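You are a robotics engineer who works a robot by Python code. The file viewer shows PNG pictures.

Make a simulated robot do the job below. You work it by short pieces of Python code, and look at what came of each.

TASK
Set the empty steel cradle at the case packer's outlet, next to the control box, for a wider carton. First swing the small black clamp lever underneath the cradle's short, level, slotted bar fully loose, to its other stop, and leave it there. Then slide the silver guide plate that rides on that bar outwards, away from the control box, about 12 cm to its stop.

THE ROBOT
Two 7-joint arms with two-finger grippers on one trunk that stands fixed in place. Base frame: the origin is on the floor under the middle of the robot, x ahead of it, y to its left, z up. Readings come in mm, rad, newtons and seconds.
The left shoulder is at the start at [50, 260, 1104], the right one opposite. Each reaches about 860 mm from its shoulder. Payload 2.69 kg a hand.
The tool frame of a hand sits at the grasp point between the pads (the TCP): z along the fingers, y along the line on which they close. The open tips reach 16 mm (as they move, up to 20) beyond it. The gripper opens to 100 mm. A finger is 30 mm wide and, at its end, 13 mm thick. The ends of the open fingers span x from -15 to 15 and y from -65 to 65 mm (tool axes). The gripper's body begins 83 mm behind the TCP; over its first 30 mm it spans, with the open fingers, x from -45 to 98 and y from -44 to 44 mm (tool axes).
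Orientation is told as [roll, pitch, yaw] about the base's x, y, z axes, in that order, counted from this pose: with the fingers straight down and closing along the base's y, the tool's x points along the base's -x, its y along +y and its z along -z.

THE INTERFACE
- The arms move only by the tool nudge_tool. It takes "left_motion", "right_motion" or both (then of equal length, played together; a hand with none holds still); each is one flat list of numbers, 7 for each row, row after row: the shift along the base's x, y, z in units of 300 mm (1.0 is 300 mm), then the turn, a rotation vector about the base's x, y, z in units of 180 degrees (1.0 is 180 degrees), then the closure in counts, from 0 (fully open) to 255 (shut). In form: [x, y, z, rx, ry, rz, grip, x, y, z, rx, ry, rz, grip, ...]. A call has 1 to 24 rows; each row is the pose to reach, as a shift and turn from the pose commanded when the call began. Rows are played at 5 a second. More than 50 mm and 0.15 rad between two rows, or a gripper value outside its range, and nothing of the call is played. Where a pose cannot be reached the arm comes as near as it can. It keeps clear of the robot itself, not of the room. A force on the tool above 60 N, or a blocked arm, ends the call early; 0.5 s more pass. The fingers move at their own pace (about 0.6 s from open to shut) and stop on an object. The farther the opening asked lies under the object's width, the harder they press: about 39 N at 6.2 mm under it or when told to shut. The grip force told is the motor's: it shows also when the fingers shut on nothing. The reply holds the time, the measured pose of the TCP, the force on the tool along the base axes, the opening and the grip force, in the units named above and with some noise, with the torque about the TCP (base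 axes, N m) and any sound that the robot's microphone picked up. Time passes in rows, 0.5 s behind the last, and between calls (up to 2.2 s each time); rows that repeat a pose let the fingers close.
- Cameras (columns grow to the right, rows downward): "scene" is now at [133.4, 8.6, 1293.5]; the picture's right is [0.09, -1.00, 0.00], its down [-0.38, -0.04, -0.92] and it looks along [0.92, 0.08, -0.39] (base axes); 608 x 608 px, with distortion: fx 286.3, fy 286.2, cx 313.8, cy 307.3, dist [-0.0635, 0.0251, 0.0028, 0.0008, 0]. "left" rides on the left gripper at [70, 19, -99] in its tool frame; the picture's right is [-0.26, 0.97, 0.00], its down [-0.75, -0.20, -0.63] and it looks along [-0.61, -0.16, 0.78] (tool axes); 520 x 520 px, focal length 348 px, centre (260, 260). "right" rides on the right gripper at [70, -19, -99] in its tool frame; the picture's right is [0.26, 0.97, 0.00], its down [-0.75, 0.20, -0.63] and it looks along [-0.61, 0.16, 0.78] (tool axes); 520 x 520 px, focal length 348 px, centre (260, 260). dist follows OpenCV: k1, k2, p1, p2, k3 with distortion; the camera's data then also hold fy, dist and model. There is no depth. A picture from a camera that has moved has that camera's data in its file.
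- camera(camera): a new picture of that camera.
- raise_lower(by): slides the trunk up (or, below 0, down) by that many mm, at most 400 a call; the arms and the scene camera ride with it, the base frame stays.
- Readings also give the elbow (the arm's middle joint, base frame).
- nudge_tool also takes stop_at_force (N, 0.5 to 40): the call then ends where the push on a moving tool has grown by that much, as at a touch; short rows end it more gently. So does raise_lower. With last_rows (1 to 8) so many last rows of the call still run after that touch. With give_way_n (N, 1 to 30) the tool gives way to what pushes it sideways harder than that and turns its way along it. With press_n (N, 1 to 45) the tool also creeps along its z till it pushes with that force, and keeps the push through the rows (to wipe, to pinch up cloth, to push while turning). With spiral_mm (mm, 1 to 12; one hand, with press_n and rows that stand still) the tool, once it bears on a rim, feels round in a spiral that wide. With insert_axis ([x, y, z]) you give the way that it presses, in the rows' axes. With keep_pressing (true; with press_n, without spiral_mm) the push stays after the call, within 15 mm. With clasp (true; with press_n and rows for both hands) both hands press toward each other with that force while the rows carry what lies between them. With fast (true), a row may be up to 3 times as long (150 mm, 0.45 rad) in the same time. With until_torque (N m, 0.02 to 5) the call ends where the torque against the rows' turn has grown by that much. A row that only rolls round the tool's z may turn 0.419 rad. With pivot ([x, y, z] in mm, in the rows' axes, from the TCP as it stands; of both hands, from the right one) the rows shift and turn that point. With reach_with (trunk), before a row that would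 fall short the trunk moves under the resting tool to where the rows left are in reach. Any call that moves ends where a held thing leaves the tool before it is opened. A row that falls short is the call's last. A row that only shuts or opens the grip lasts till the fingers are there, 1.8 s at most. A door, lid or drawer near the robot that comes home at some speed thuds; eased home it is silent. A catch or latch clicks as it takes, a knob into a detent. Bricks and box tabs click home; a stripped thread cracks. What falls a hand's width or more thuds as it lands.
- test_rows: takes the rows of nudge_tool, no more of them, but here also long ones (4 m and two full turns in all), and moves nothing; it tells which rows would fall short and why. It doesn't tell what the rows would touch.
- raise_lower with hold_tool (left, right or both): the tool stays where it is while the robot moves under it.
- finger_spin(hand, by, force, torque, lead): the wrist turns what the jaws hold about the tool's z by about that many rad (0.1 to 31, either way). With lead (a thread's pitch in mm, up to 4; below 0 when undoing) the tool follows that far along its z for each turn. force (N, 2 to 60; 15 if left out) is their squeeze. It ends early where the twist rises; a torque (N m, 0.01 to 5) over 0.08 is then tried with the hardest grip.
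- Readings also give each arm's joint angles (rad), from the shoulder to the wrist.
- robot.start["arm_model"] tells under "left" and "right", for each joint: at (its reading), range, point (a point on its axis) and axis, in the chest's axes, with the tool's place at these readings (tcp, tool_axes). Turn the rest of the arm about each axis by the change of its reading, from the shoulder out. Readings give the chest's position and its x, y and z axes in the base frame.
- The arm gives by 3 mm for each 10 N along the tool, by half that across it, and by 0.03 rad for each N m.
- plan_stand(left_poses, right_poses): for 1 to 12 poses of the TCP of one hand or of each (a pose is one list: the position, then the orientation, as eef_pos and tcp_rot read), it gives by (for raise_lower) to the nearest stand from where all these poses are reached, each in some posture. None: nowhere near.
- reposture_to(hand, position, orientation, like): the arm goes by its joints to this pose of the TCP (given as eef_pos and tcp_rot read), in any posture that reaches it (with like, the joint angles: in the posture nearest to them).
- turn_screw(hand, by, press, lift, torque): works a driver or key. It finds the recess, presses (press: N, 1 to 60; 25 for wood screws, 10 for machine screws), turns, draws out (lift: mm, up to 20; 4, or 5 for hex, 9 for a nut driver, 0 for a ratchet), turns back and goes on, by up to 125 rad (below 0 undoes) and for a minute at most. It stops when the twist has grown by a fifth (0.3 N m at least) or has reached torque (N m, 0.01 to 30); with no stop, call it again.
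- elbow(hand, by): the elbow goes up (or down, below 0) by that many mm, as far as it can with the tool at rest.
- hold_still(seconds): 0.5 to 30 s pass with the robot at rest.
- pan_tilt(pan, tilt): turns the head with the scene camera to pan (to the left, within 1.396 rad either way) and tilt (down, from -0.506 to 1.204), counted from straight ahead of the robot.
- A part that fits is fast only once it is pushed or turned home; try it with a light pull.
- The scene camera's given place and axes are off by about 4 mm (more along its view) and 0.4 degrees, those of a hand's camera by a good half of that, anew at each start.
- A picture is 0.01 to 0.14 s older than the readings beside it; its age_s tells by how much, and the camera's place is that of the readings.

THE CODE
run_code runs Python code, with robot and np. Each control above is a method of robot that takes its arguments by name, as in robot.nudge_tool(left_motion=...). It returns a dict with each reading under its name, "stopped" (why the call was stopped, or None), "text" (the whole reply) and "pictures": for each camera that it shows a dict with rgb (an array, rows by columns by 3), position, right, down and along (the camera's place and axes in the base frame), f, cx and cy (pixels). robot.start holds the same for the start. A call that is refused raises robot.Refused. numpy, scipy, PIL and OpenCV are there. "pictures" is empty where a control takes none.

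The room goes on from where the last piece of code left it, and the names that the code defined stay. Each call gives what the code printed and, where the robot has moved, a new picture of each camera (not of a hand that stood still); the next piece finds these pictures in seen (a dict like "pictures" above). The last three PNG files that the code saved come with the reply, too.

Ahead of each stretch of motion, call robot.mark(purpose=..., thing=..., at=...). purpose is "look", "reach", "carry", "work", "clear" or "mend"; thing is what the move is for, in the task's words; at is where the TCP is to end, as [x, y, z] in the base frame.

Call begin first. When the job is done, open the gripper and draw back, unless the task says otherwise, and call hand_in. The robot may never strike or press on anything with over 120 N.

Request:
begin()

```text
The code runs in /workdir/runs/start0.
t: 0.0
left_eef_pos: [319.4, 201.6, 1344.4]
left_tcp_rot: [-0.002, 0.0, 0.002]
left_wrist_force: [1.3, 0.2, 0.6]
left_moment: [0.0, 0.0, -0.03]
left_finger_gap: 100.1
left_grip_force: 0.1
left_joint angles: [2.946, 0.487, -2.135, 1.403, -0.469, 2.011, -2.327]
left_elbow: [118.3, 398.9, 1394.9]
right_eef_pos: [301.6, -64.7, 1322.5]
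right_tcp_rot: [0.003, 0.0, -0.003]
right_wrist_force: [1.7, 0.4, 0.8]
right_moment: [0.01, -0.01, 0.01]
right_finger_gap: 100.2
right_grip_force: 0.1
right_joint angles: [2.578, 0.291, -1.529, 1.363, -0.618, 2.011, -1.817]
right_elbow: [223.5, -332.7, 1378.0]
trunk travel left (down, up): [-162.0, 160.0]
chest position: [-0.3, 0.5, 1104.4]
chest axes: [[1.0, -0.0002, 0.0], [0.0002, 1.0, 0.0], [0.0, 0.0, 1.0]]
head pan, tilt: [0.093, 0.394]
at 0 s; pictures: scene, right, left
```

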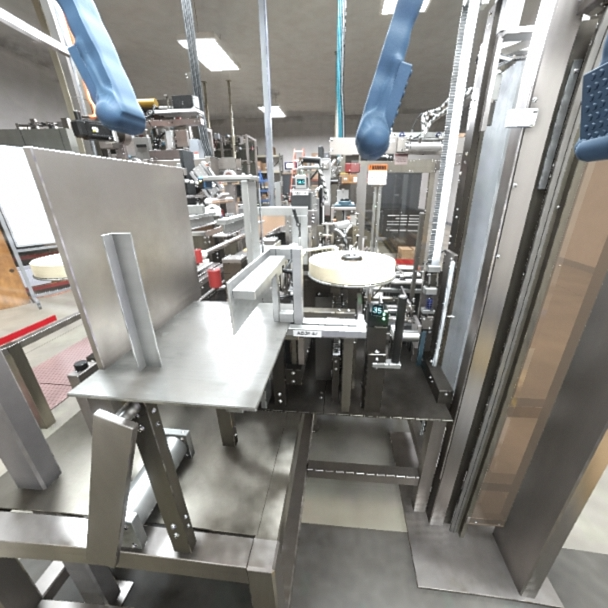

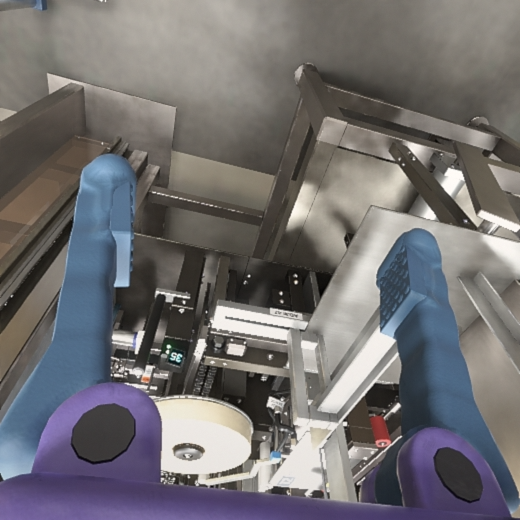

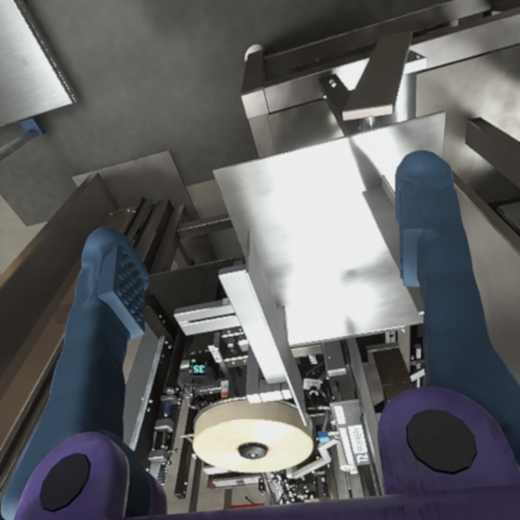

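```python
from PIL import Image
import cv2
S=robot.start
print(S.keys())
for k,p in S['pictures'].items():
    print(k,{a:b for a,b in p.items() if a!='rgb'})
print(S['arm_model'])
def crop(p,box,name,sc=5):
    im=Image.fromarray(p['rgb'].astype(np.uint8)).crop(box)
    im=im.resize((im.width*sc,im.height*sc),Image.BICUBIC); im.save(name)
P0=S['pictures']
crop(P0['scene'],(210,220,410,420),'a.png')
crop(P0['right'],(180,260,380,460),'b.png')
crop(P0['left'],(150,230,350,430),'c.png')
```

```text
dict_keys(['stopped', 'text', 't', 'left_eef_pos', 'left_tcp_rot', 'left_wrist_force', 'left_moment', 'left_finger_gap', 'left_grip_force', 'left_joint angles', 'left_elbow', 'right_eef_pos', 'right_tcp_rot', 'right_wrist_force', 'right_moment', 'right_finger_gap', 'right_grip_force', 'right_joint angles', 'right_elbow', 'trunk travel left (down, up)', 'chest position', 'chest axes', 'head pan, tilt', 'pictures', 'arm_model'])
scene {'position': array([ 133.4,    8.6, 1293.5]), 'right': array([ 0.0915, -0.9958,  0.    ]), 'down': array([-0.3834, -0.0352, -0.9229]), 'along': array([ 0.919 ,  0.0844, -0.385 ]), 'f': 286.3, 'cx': 313.8, 'cy': 307.3, 'fy': 286.2, 'dist': array([-0.0635,  0.0251,  0.0028,  0.0008,  0.    ]), 'model': 'radial', 'age_s': 0.036}
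right {'position': array([ 232.6,  -83.9, 1421.8]), 'right': array([-0.257 ,  0.9664,  0.0014]), 'down': array([0.7509, 0.1988, 0.6298]), 'along': array([ 0.6083,  0.1629, -0.7768]), 'f': 347.8, 'cx': 260.0, 'cy': 260.0, 'age_s': 0.041}
left {'position': array([ 247.5,  219.9, 1441.7]), 'right': array([ 0.2564,  0.9666, -0.0015]), 'down': array([ 0.7508, -0.1982,  0.6301]), 'along': array([ 0.6088, -0.1627, -0.7765]), 'f': 347.8, 'cx': 260.0, 'cy': 260.0, 'age_s': 0.018}
{'left': {'at': [2.94681, 0.48764, -2.13489, 1.40255, -0.46932, 2.00992, -2.3267], 'range': [[-1.15192, 2.96706], [-0.40143, 2.56563], [-2.56563, 2.56563], [0.03491, 2.51327], [-2.86234, 2.86234], [-2.00713, 2.00713], [-3.00197, 3.00197]], 'point': [[50.0, 191.4, 0.0], [50.0, 260.0, 0.0], [66.9, 306.4, 85.8], [118.4, 399.7, 291.7], [183.4, 344.1, 351.5], [318.6, 201.0, 444.2], [318.7, 201.0, 389.2]], 'axis': [[0.0, -1.0, 0.0], [-0.9811, 0.0, 0.1935], [-0.171, -0.4686, -0.8667], [0.7806, 0.4724, -0.4094], [-0.6214, 0.6575, -0.4261], [0.7269, 0.6868, -0.0002], [-0.0006, 0.001, 1.0]], 'slides': [False, False, False, False, False, False, False], 'tcp': [318.8, 200.8, 239.2], 'tool_axes': [[-1.0, -0.0011, -0.0006], [-0.0011, 1.0, -0.001], [0.0006, -0.001, -1.0]]}, 'right': {'at': [2.57837, 0.29199, -1.52821, 1.36328, -0.61697, 2.00992, -1.81619], 'range': [[-1.15192, 2.96706], [-0.40143, 2.56563], [-2.56563, 2.56563], [0.03491, 2.51327], [-2.86234, 2.86234], [-2.00713, 2.00713], [-3.00197, 3.00197]], 'point': [[50.0, -191.4, 0.0], [50.0, -260.0, 0.0], [100.6, -288.5, 80.2], [221.1, -335.9, 272.5], [253.2, -255.7, 331.0], [301.2, -64.8, 423.9], [301.2, -64.7, 368.9]], 'axis': [[0.0, -1.0, 0.0], [0.8455, 0.0, -0.534], [0.5113, -0.2879, 0.8097], [-0.8513, -0.0407, 0.5231], [0.2204, 0.877, 0.427], [-0.9698, 0.2438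, -0.0001], [0.0006, 0.0019, -1.0]], 'slides': [False, False, False, False, False, False, False], 'tcp': [301.3, -64.4, 218.9], 'tool_axes': [[-1.0, 0.0009, -0.0006], [0.0009, 1.0, 0.0019], [0.0006, 0.0019, -1.0]]}}
at 0 s; pictures: a.png, b.png, c.png
```

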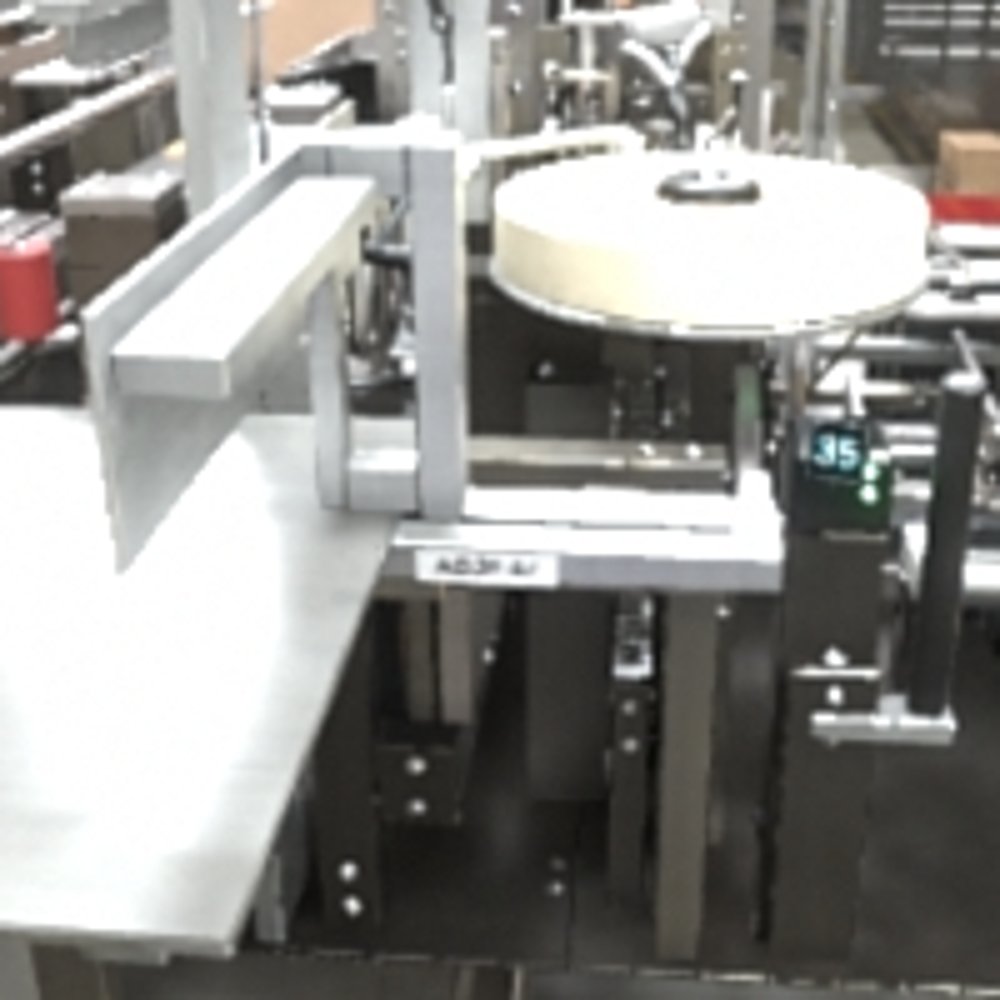

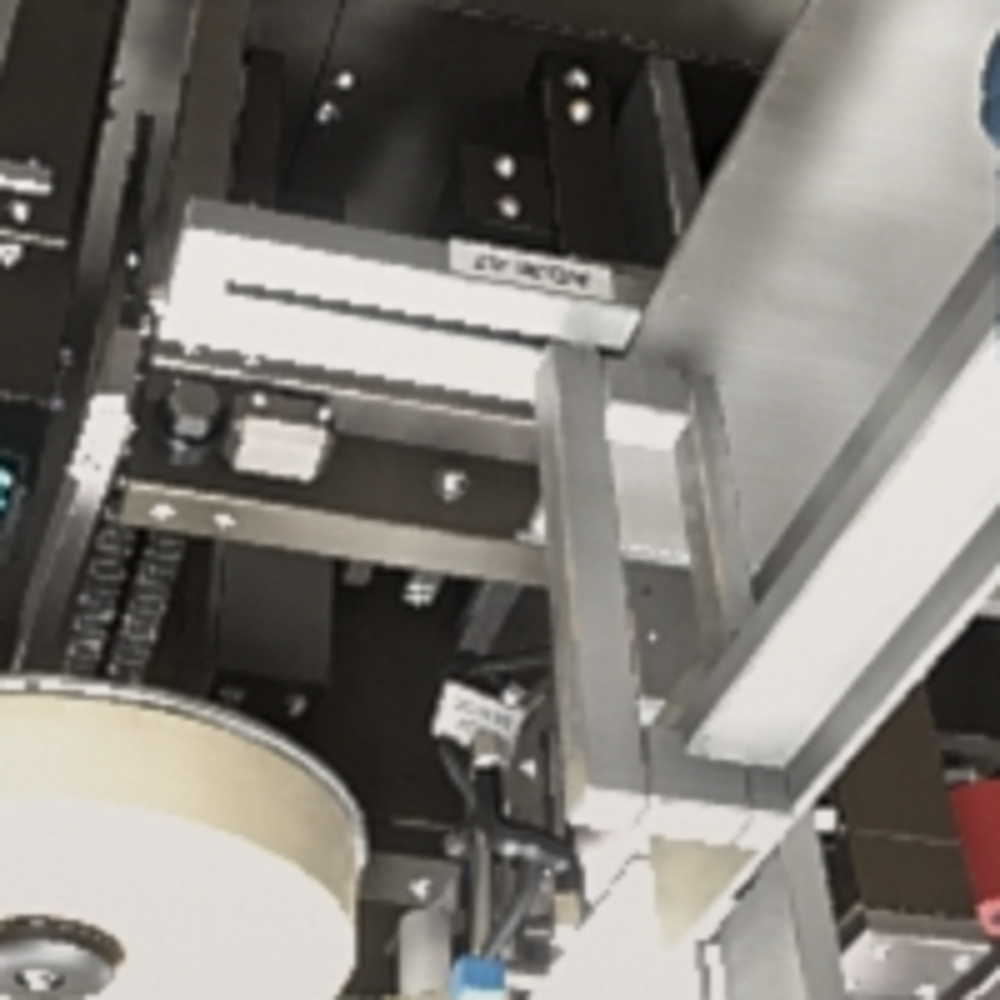

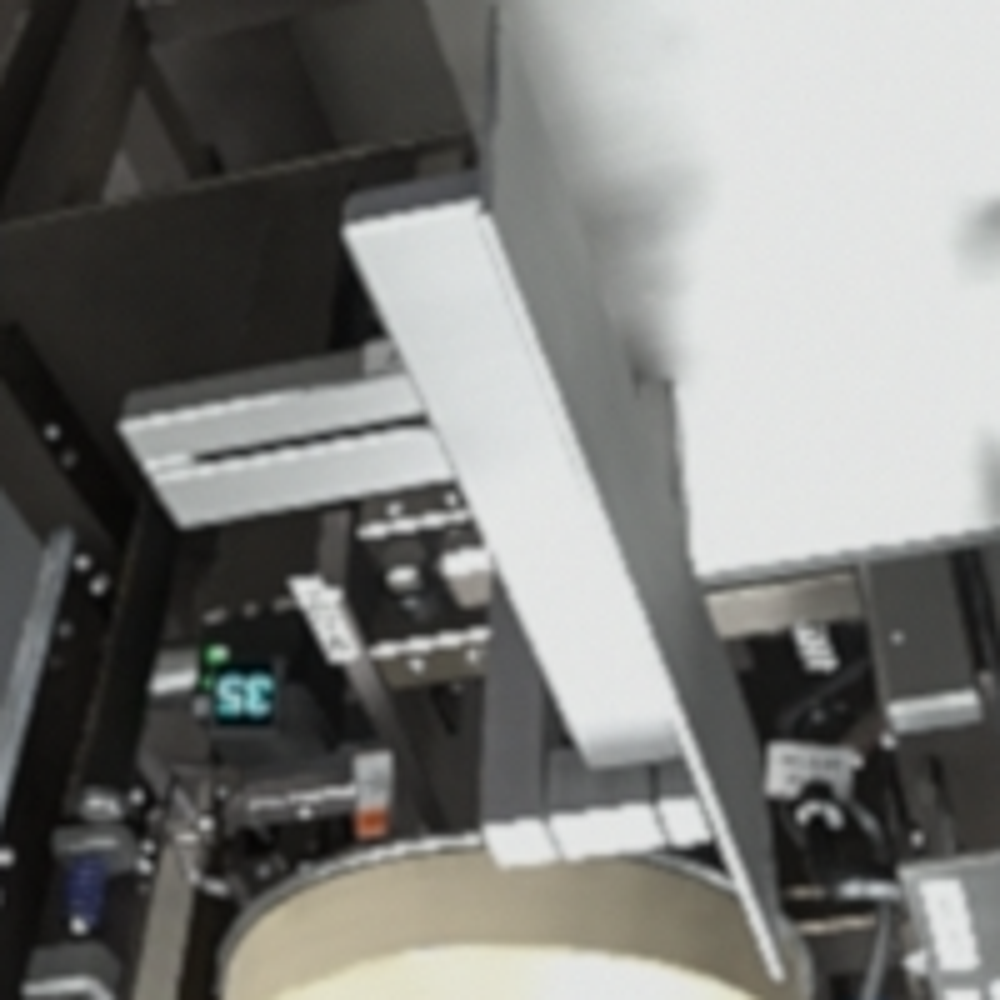

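```python
def ray(p,u,v):
    if 'dist' in p:
        K=np.array([[p['f'],0,p['cx']],[0,p['fy'],p['cy']],[0,0,1]])
        x,y=cv2.undistortPoints(np.array([[[u,v]]],float),K,np.array(p['dist']))[0,0]
    else:
        x=(u-p['cx'])/p['f'];y=(v-p['cy'])/p['f']
    d=x*np.array(p['right'])+y*np.array(p['down'])+np.array(p['along'])
    return np.array(p['position'],float),d/np.linalg.norm(d)
def proj(p,X):
    X=np.atleast_2d(np.array(X,float))-p['position']
    c=np.stack([X@p['right'],X@p['down'],X@p['along']],1)
    if 'dist' in p:
        K=np.array([[p['f'],0,p['cx']],[0,p['fy'],p['cy']],[0,0,1]])
        return cv2.projectPoints(c,np.zeros(3),np.zeros(3),K,np.array(p['dist']))[0][:,0]
    return np.stack([p['cx']+p['f']*c[:,0]/c[:,2],p['cy']+p['f']*c[:,1]/c[:,2]],1)
def tri(obs):
    A=np.zeros((3,3));b=np.zeros(3);rs=[]
    for p,u,v in obs:
        o,d=ray(p,u,v);M=np.eye(3)-np.outer(d,d);A+=M;b+=M@o;rs.append((o,d))
    X=np.linalg.solve(A,b)
    return X.round(1),[round(float(np.linalg.norm(np.cross(X-o,d))),1) for o,d in rs]
def onplane(p,u,v,ax,val):
    o,d=ray(p,u,v);return (o+d*(val-o[ax])/d[ax]).round(1)
s=lambda u,v:(P0['scene'],210+u/5-.5,220+v/5-.5)
r=lambda u,v:(P0['right'],180+u/5-.5,260+v/5-.5)
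l=lambda u,v:(P0['left'],150+u/5-.5,230+v/5-.5)
print('bar top near outer',tri([s(782,560),r(187,228),l(120,424)]))
print('bar bottom near outer',tri([s(782,590),r(190,200),l(126,398)]))
print('bar top far outer',tri([s(765,492),r(160,340),l(180,527)]))
print('slot end',tri([r(228,287),l(190,460)]))
print('bar top near inner',tri([s(392,545),r(640,315)]))
print('arm top near outer',tri([s(226,360),l(346,228)]))
print('arm top near inner',tri([s(112,357),l(478,200)]))
print('arm top far outer',tri([s(375,180),r(690,750),l(590,765)]))
print('post top near outer',tri([s(458,148),r(585,790),l(486,826)]))
print('post bottom near outer',tri([s(460,520),r(555,343)]))
print('plate near bottom',tri([s(120,573),l(497,5)]))
print('plate near top',tri([s(86,315),l(484,215)]))
print('table corner',tri([s(232,950),(P0['right'],372,205),(P0['left'],213,171)]))
print('35',tri([s(836,452),(P0['right'],176,357),l(245,697)]))
print('roll hub',tri([s(710,180),(P0['right'],188,455),(P0['left'],254,453)]))
```

```text
bar top near outer (array([ 651.8,  -46.4, 1027.4]), [2.5, 1.7, 1.1])
bar bottom near outer (array([ 652.4,  -47. , 1014. ]), [2.9, 2.1, 1.1])
bar top far outer (array([ 704.1,  -44.2, 1032.6]), [1.3, 1.2, 0.9])
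slot end (array([ 672.4,  -26.8, 1030.7]), [0.4, 0.4])
bar top near inner (array([ 652.2,  110.9, 1027.8]), [1.4, 1.4])
arm top near outer (array([ 468.8,  115.9, 1171.3]), [0.9, 0.9])
arm top near inner (array([ 467.4,  145.2, 1172.1]), [0.4, 0.4])
arm top far outer (array([ 671.8,  116.6, 1173.3]), [1.9, 1.6, 1.1])
post top near outer (array([ 676.5,   85.4, 1185.4]), [2.5, 1.3, 1.3])
post bottom near outer (array([ 667.2,   84.8, 1033.2]), [1.7, 1.7])
plate near bottom (array([ 462.2,  148.6, 1111.5]), [1.3, 1.3])
plate near top (array([ 461.2,  148.5, 1185.1]), [0.8, 0.8])
table corner (array([ 415.3,  112.6, 1028.9]), [2.3, 2.0, 0.6])
35 (array([884.7, -97.1, 977.8]), [2.8, 2.6, 1.8])
roll hub (array([1109.1,  -26.5, 1080.6]), [4.8, 3.3, 2.2])
at 0 s; pictures: none, as the robot has not moved
```

```python
def avg(cam,n=6):
    ps=[robot.camera(camera=cam)['pictures'][cam] for i in range(n)]
    p=dict(ps[-1]);p['rgb']=np.mean([q['rgb'].astype(float) for q in ps],0);return p
def cropg(p,box,name,sc=5,g=0.5):
    a=(255*(np.clip(p['rgb'],0,255)/255.)**g).astype(np.uint8)
    im=Image.fromarray(a).crop(box)
    im=im.resize((int(im.width*sc),int(im.height*sc)),Image.BICUBIC); im.save(name)
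A=avg('scene')
cropg(A,(260,300,360,400),'a.png',10)
cropg(A,(0,0,608,608),'b.png',2,0.8)
```

```text
at 0 s; pictures: a.png, b.png
```

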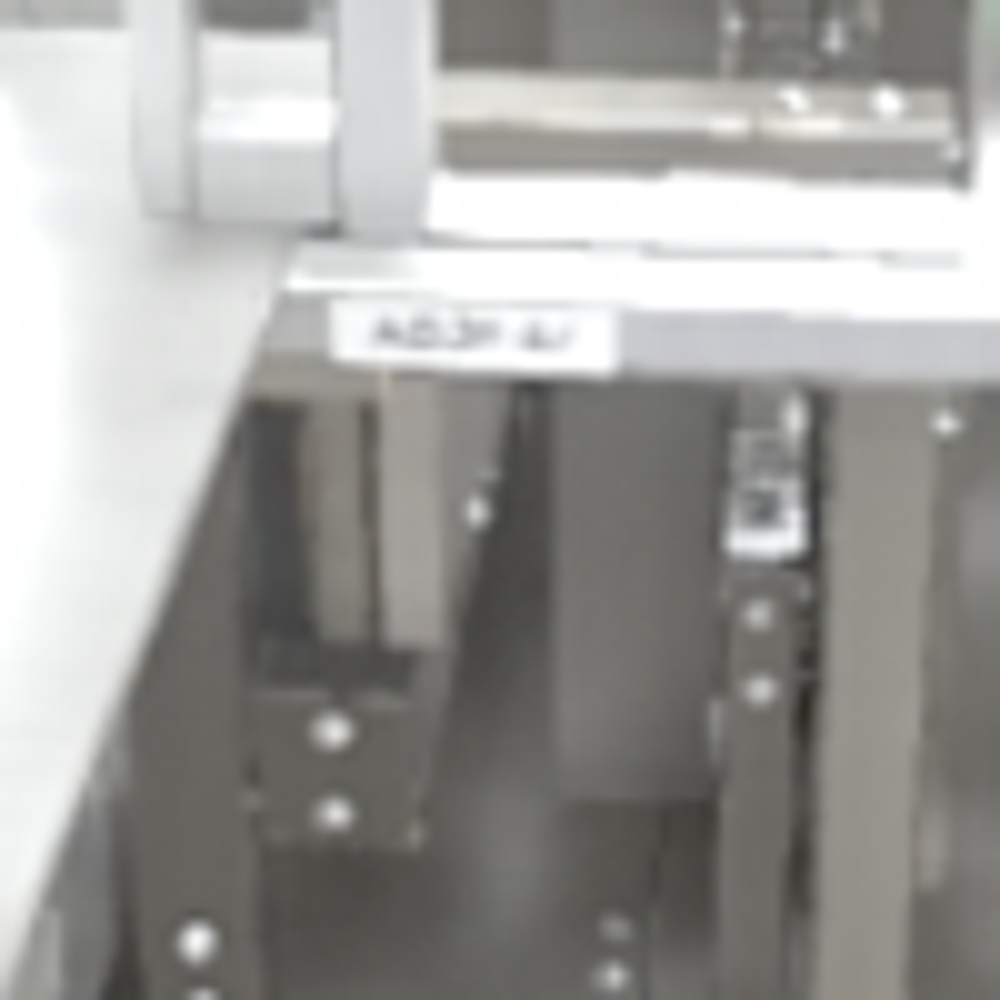

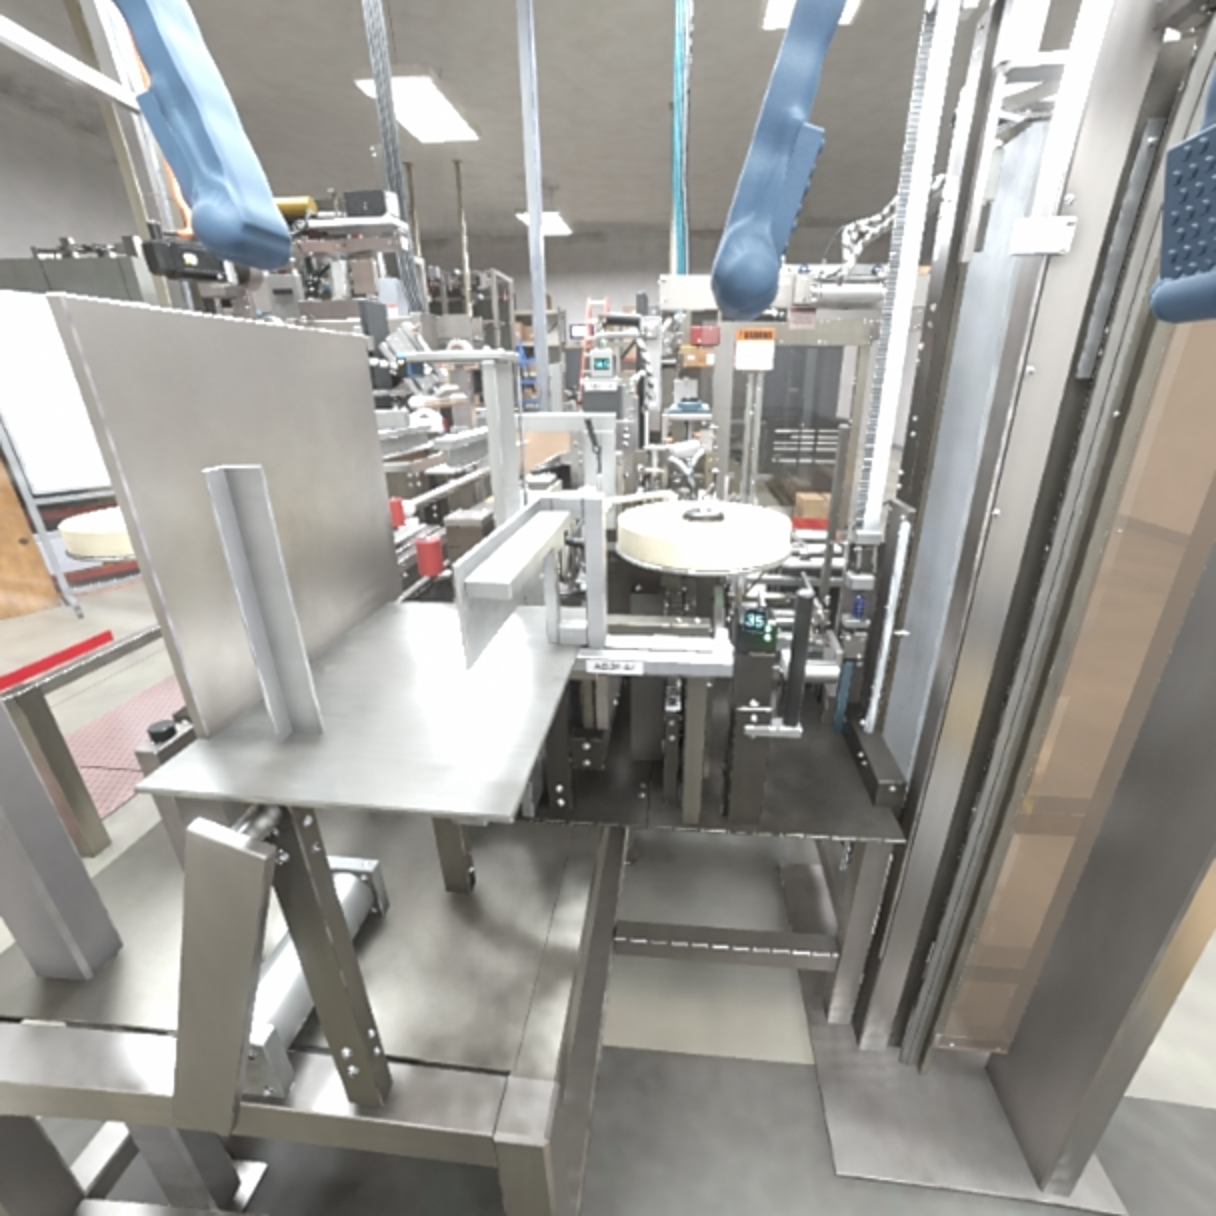

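```python
sc=P0['scene'];R0=P0['right'];L0=P0['left']
for n,(u,v) in dict(col_near_foot=(525,596),col_foot2=(537,596),col3=(493,532),post=(437,523),plate_c=(417,586)).items():
    print(n,onplane(sc,u,v,2,5))
print('floor plate corner',tri([(sc,417,586),(R0,176,107),(L0,170,151)]))
print('frame corner',tri([(sc,274,571),(R0,325,117),(L0,243,97)]))
print('table left corner',tri([(sc,68,393),(L0,445,112)]))
print('deck corner',tri([(sc,452,419),(R0,130,233)]))
print('cb post base',onplane(sc,42,489,2,650), onplane(sc,42,489,2,700))
print('L ray',ray(L0,75,100),ray(L0,30,125))
cropg(avg('left'),(0,0,520,520),'a.png',2,0.7)
cropg(avg('right'),(0,0,520,520),'b.png',2,0.7)
```

```text
col_near_foot [ 702.4 -671.9    5. ]
col_foot2 [ 707.4 -712.8    5. ]
col3 [ 893.6 -661.     5. ]
post [ 909.8 -441.1    5. ]
plate_c [ 691.3 -307.1    5. ]
floor plate corner (array([ 698. , -303.2,   -6.8]), [7.0, 6.6, 6.4])
frame corner (array([440.4, 124.5, 580.1]), [5.7, 5.5, 3.8])
table left corner (array([ 417.9,  391.8, 1027.2]), [1.8, 1.8])
deck corner (array([ 705.3, -261.9,  788.1]), [24.4, 24.4])
cb post base [508.6 687.7 650. ] [479.5 634.9 700. ]
L ray (array([ 247.5,  219.9, 1441.7]), array([ 0.10390171, -0.47906337, -0.87160927])) (array([ 247.5,  219.9, 1441.7]), array([ 0.11729941, -0.57530542, -0.80948411]))
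at 0 s; pictures: a.png, b.png
```

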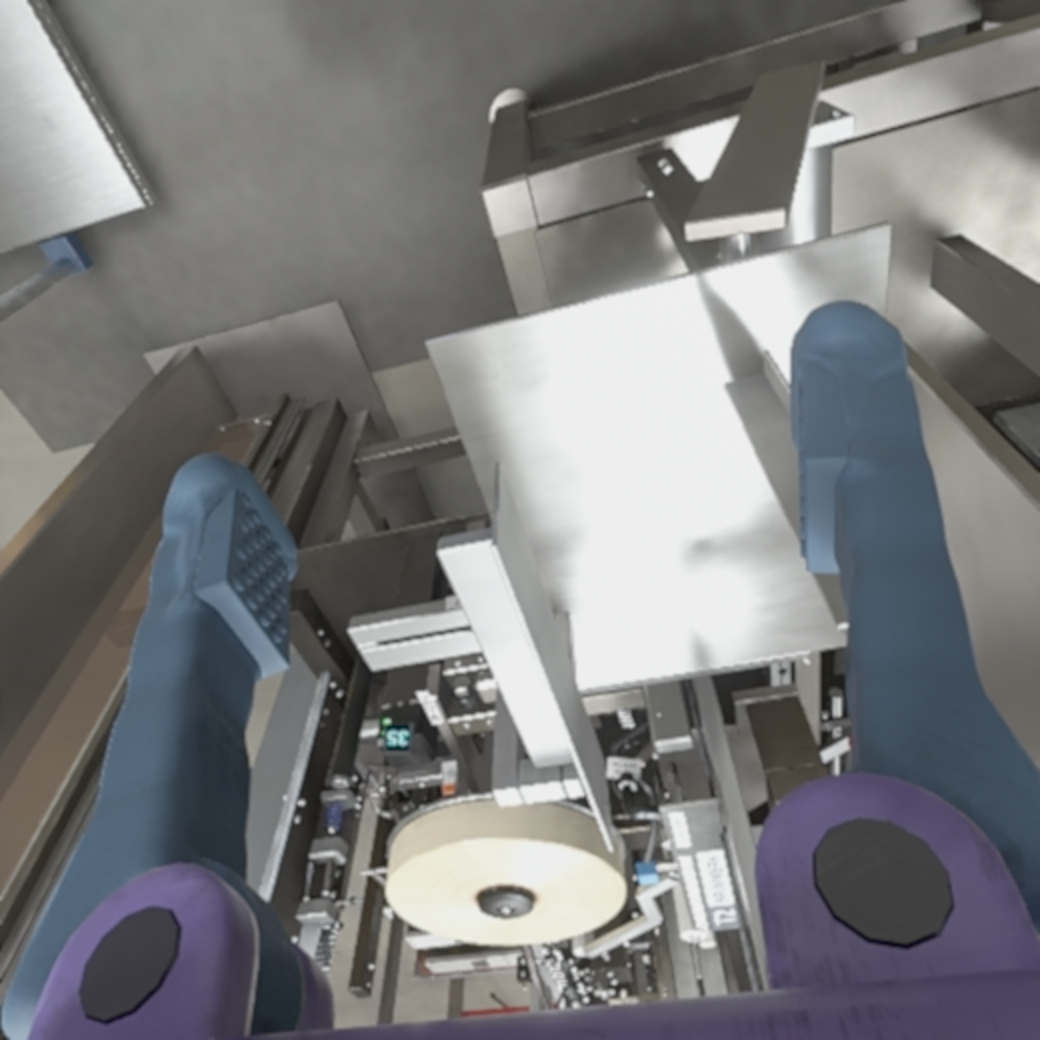

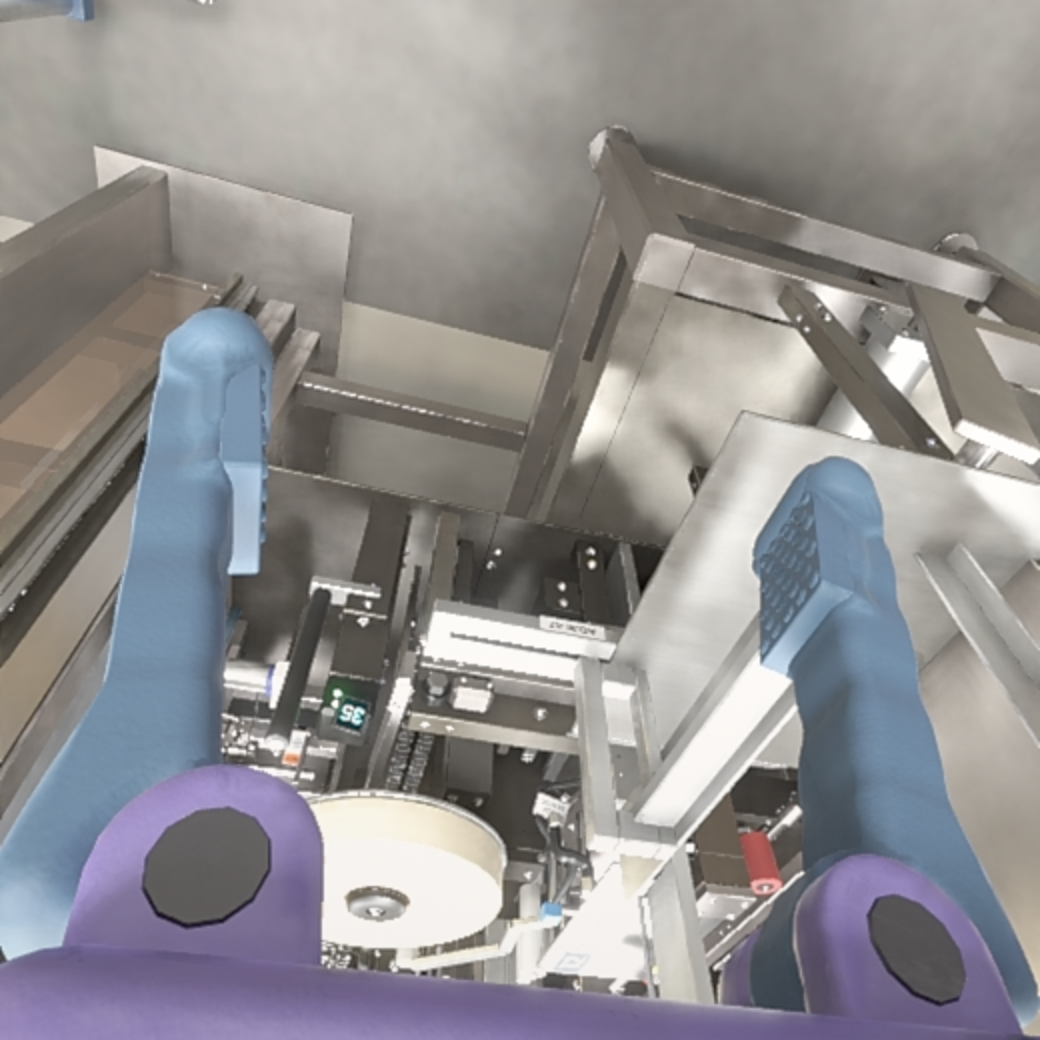

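```python
print(tri([(R0,103,1),(L0,76,102)]))
robot.mark(purpose="look",thing="black clamp lever underneath the slotted bar",at=[302,-65,1167])
o=robot.raise_lower(by=-155)
print(o['text'])
A1=avg('scene')
print(proj(A1,[678,97,1005]))
u,v=proj(A1,[678,97,1005])[0].astype(int)
cropg(A1,(u-40,v-50,u+60,v+50),'a.png',10,0.6)
```

```text
(array([ 419.2, -552.4,   36.7]), [3.0, 3.0])
t: 2.5
left_eef_pos: [317.1, 201.9, 1188.6]
left_tcp_rot: [0.0, 0.0, 0.001]
left_wrist_force: [0.2, -0.1, -1.0]
left_moment: [0.01, 0.02, -0.01]
left_finger_gap: 100.1
left_grip_force: 0.0
left_joint angles: [2.946, 0.489, -2.133, 1.403, -0.469, 2.011, -2.327]
left_elbow: [118.2, 398.7, 1239.8]
right_eef_pos: [301.5, -64.4, 1168.5]
right_tcp_rot: [0.003, 0.0, -0.003]
right_wrist_force: [-0.1, 0.5, 0.3]
right_moment: [0.02, 0.01, 0.0]
right_finger_gap: 100.2
right_grip_force: 0.0
right_joint angles: [2.578, 0.291, -1.529, 1.365, -0.618, 2.009, -1.815]
right_elbow: [217.7, -333.2, 1225.3]
trunk travel left (down, up): [-7.0, 315.0]
chest position: [0.9, -0.3, 950.3]
chest axes: [[1.0, 0.0, 0.0], [0.0, 1.0, 0.0], [0.0, 0.0, 1.0]]
head pan, tilt: [0.093, 0.394]
[[294.37254699 262.26346353]]
at 2 s; pictures: scene, right, left, a.png
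```

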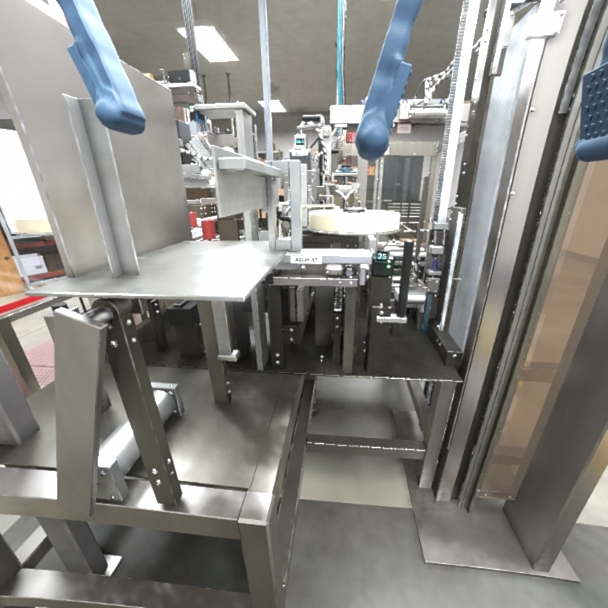

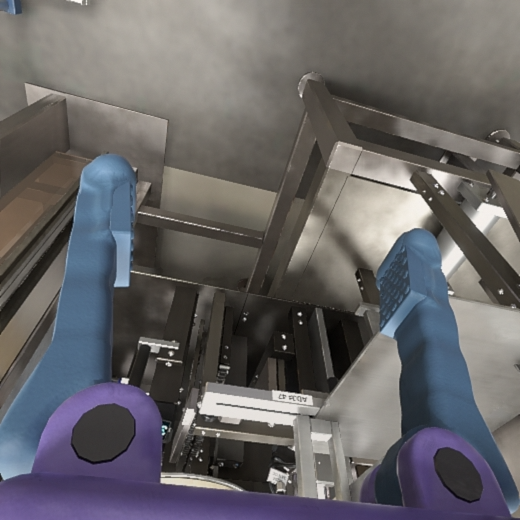

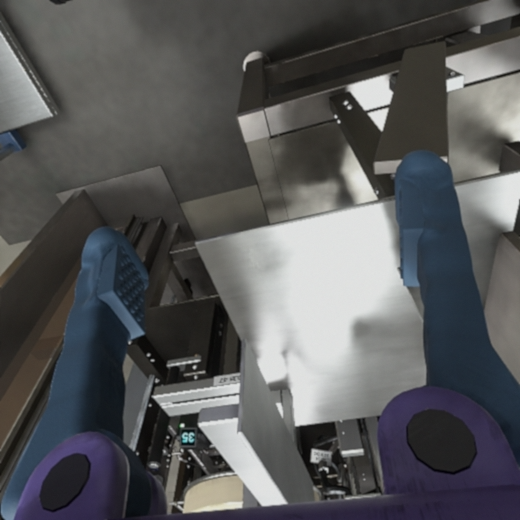

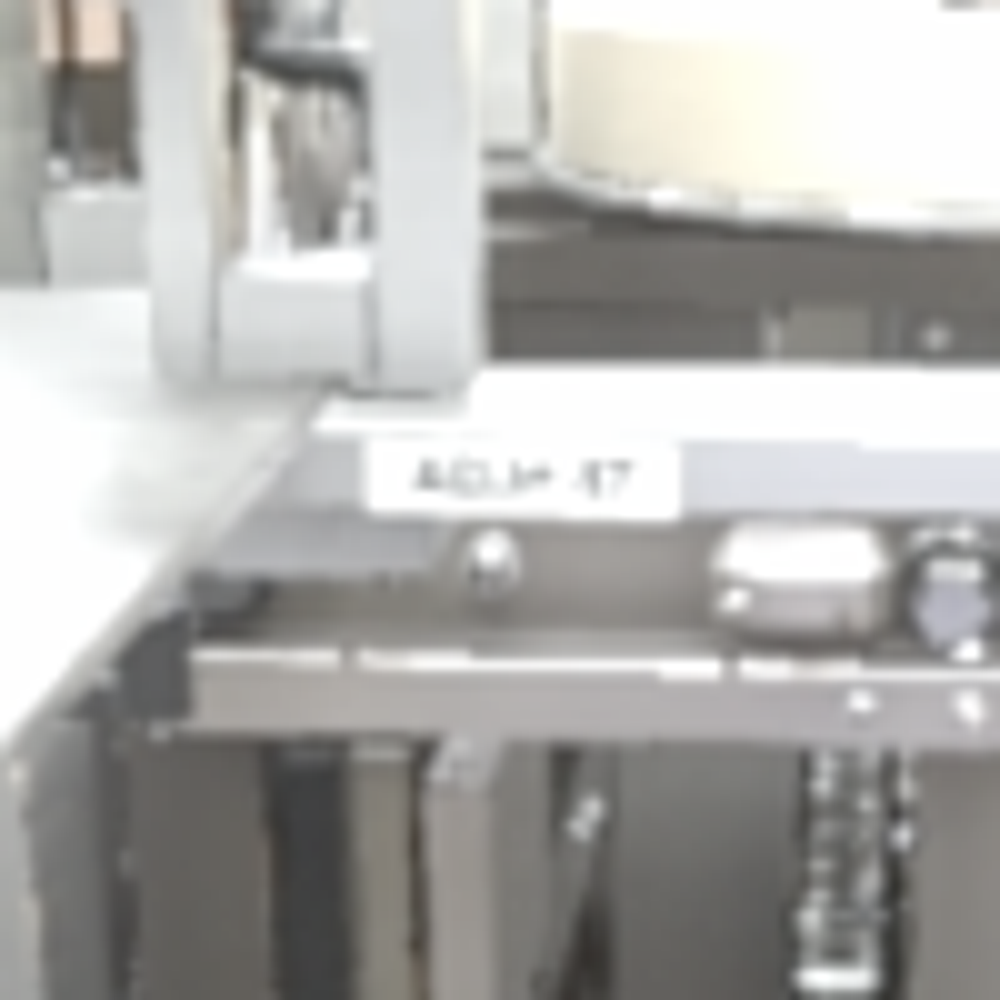

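```python
A1=avg('scene',16);R1=avg('right');L1=avg('left')
cropg(A1,(240,240,310,310),'a.png',14,0.7)
cropg(R1,(260,330,380,450),'b.png',8,0.6)
cropg(A1,(160,220,420,420),'c.png',4,0.7)
for uv in [(254+20,212+57),(254+44,212+57),(254+12,212+66),(254+19,212+72),(254+27,212+60)]:
    print(uv,onplane(A1,*uv,0,678))
```

```text
(274, 269) [678.  138.4 990.5]
(298, 269) [678.   90.1 991.6]
(266, 278) [678.  155.9 971.4]
(273, 284) [678.  142.1 959. ]
(281, 272) [678.  124.5 984.6]
at 2 s; pictures: a.png, b.png, c.png
```

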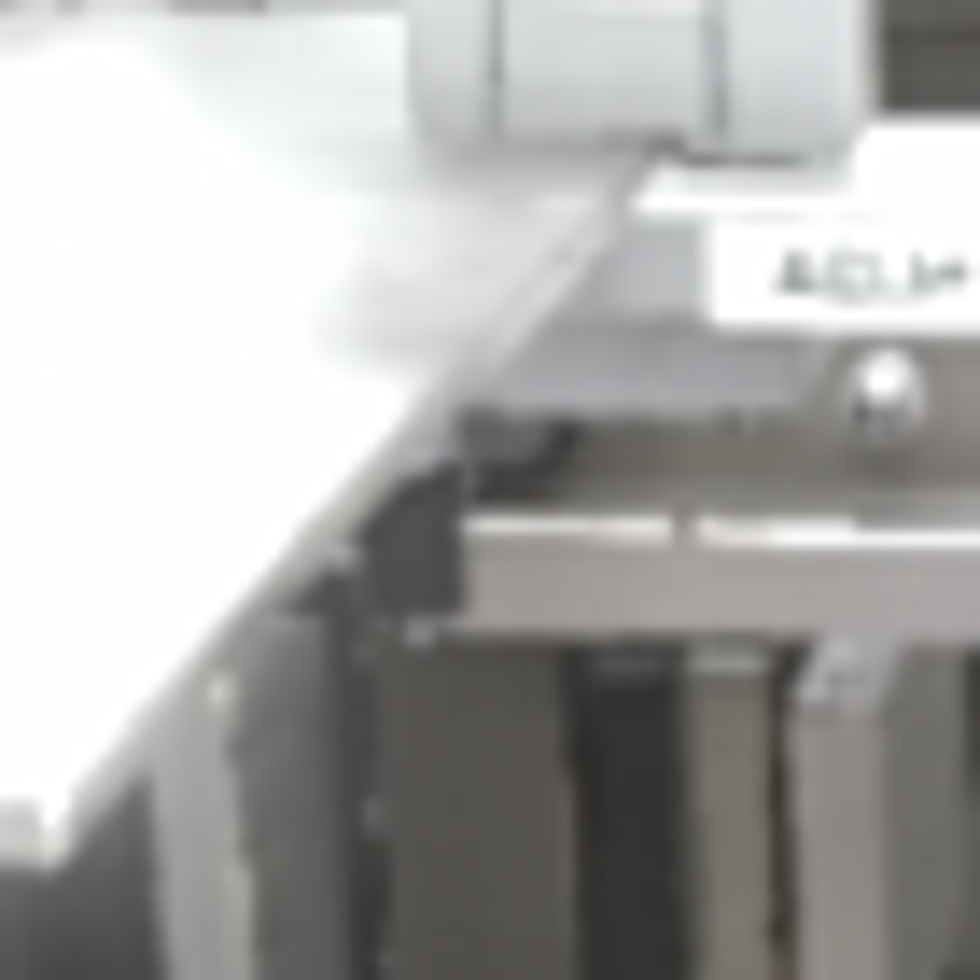

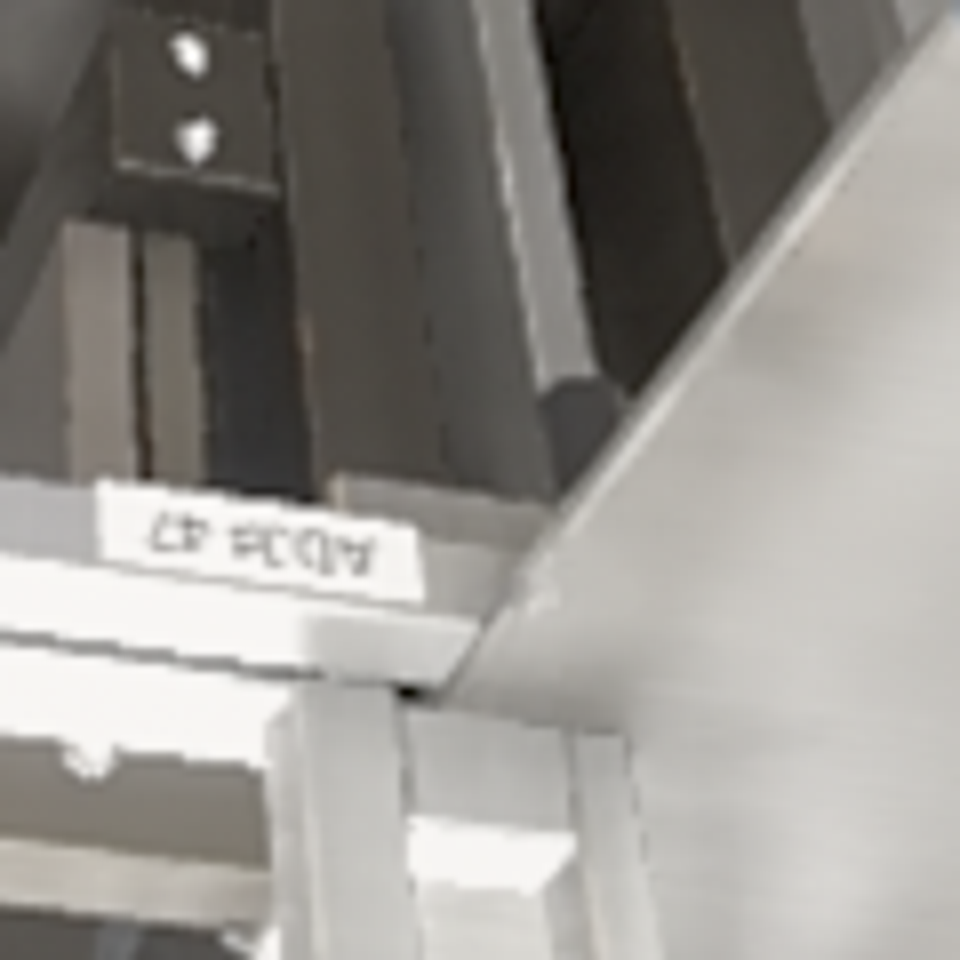

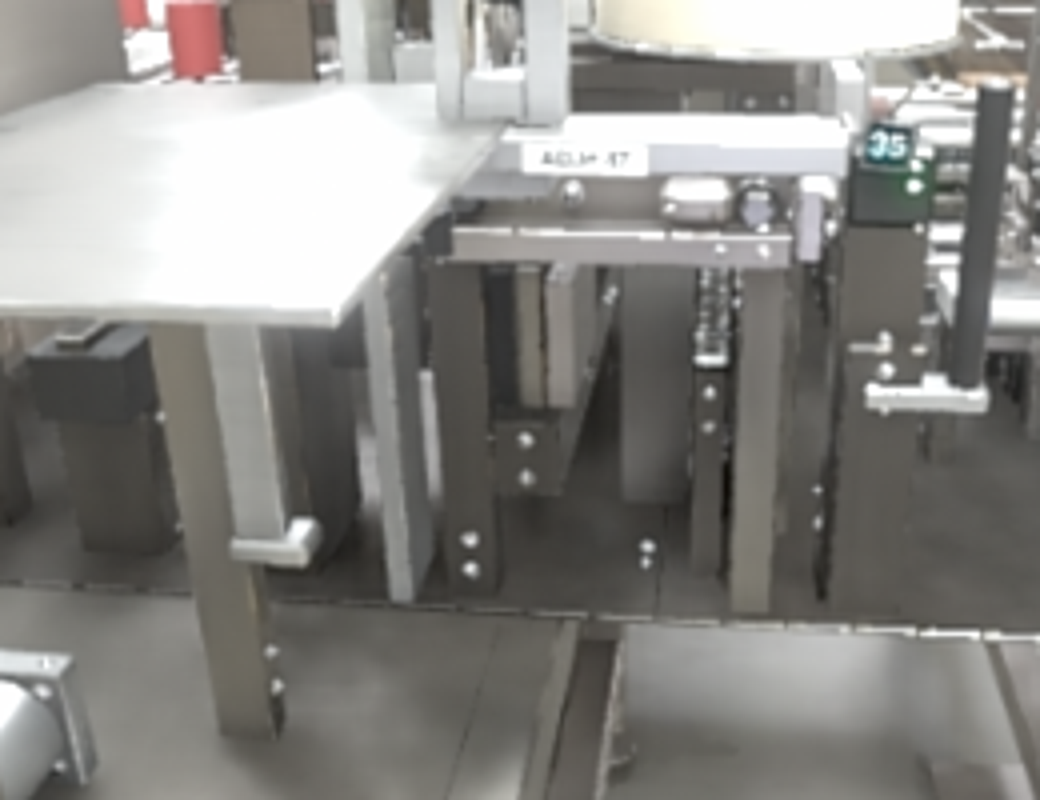

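```python
from scipy.spatial.transform import Rotation as Ro
print('tip?',tri([(R1,333,378),(A1,262,283)]))
print('block corner',tri([(R1,260+335/8-.5,330+475/8-.5),(A1,240+800/14-.5,240+410/14-.5)]))
print('bar bottom outer',tri([(A1,160+847/4-.5,220+176/4-.5),(R1,206,382),s(782,590),r(190,200),l(126,398)]))
B=np.diag([-1.,1,-1])
def Rof(rpy): return Ro.from_euler('xyz',rpy).as_matrix()@B
def rpyof(R): return Ro.from_matrix(R@B).as_euler('xyz')
def Rdir(yaw,el=0,roll=0):
    return Ro.from_euler('z',yaw,degrees=True).as_matrix()@Ro.from_euler('y',-90-el,degrees=True).as_matrix()@B@Ro.from_euler('z',roll,degrees=True).as_matrix()
def g_of(mm): return float(np.clip(255*(1-mm/100),0,255))
def rows_from(p0,R0_,poses):
    out=[]
    for p,R,g in poses:
        out+=list((np.array(p)-p0)/300)+list(Ro.from_matrix(R@R0_.T).as_rotvec()/np.pi)+[g]
    return [float(x) for x in out]
def interp(p0,Ra,g0,p1,Rb,g1,n,ease=True):
    rv=Ro.from_matrix(Rb@Ra.T).as_rotvec();out=[]
    for i in range(1,n+1):
        t=i/n
        if ease: t=0.5*t+0.5*(3*t*t-2*t**3)
        out.append((np.array(p0)+(np.array(p1)-p0)*t,Ro.from_rotvec(rv*t).as_matrix()@Ra,g0+(g1-g0)*t))
    return out
cp=np.array(o['right_eef_pos'],float);cR=Rof(o['right_tcp_rot']);cg=0
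tp=np.array([530,10,960.]);tR=Rdir(42)
rows=rows_from(cp,cR,interp(cp,cR,0,tp,tR,g_of(45),16))
print(robot.test_rows(right_motion=rows)['text'])
```

```text
tip? (array([687. , 163.4, 954.9]), [4.9, 4.9])
block corner (array([658.4,  90.3, 997.7]), [0.7, 0.7])
bar bottom outer (array([ 652.8,  -47.3, 1012.9]), [1.9, 1.6, 2.7, 2.4, 1.2])
every row is in reach
at 2 s; pictures: scene
```

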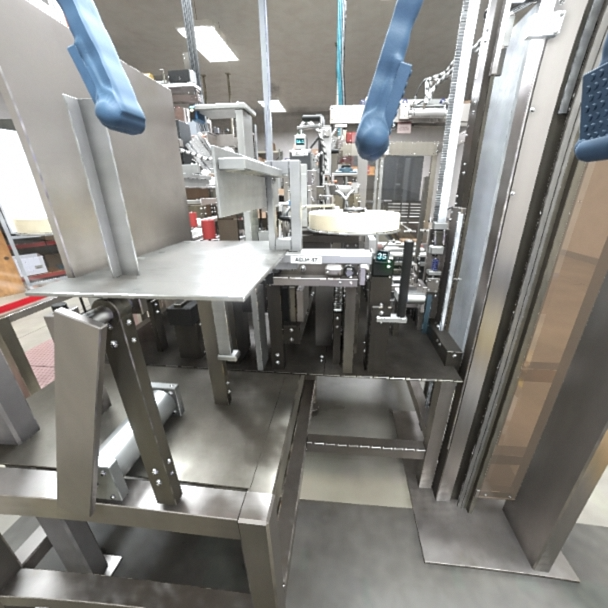

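```python
def go(poses,**kw):
    global cp,cR,cg,o
    o=robot.nudge_tool(right_motion=rows_from(cp,cR,poses),**kw)
    if o['stopped']:
        cp=np.array(o['right_eef_pos'],float);cR=Rof(o['right_tcp_rot']);cg=poses[-1][2]
    else: cp,cR,cg=np.array(poses[-1][0],float),poses[-1][1],poses[-1][2]
    print('\n'.join(x for x in o['text'].split('\n') if not x.startswith(('left','chest axes','head','trunk'))))
    return o
tp=np.array([570,35,960.]);tR=Rdir(42)
robot.mark(purpose="reach",thing="black clamp lever",at=list(tp))
go(interp(cp,cR,cg,tp,tR,g_of(50),17))
R2=avg('right')
im=np.rot90(R2['rgb'],2);cropg({'rgb':im},(0,0,520,520),'a.png',2,0.6)
```

```text
t: 6.6
right_eef_pos: [570.9, 37.3, 959.0]
right_tcp_rot: [-2.515, -1.567, -3.038]
right_wrist_force: [0.1, 0.0, -0.1]
right_moment: [0.02, 0.02, 0.01]
right_finger_gap: 50.1
right_grip_force: 0.1
right_joint angles: [1.045, 0.374, -0.939, 1.937, -2.845, 0.761, -2.393]
right_elbow: [325.4, -365.4, 802.7]
right joints allow a turn about the tool's z of: [1.745, -0.698]
chest position: [1.0, -0.3, 950.3]
at 7 s; pictures: scene, right, a.png
```

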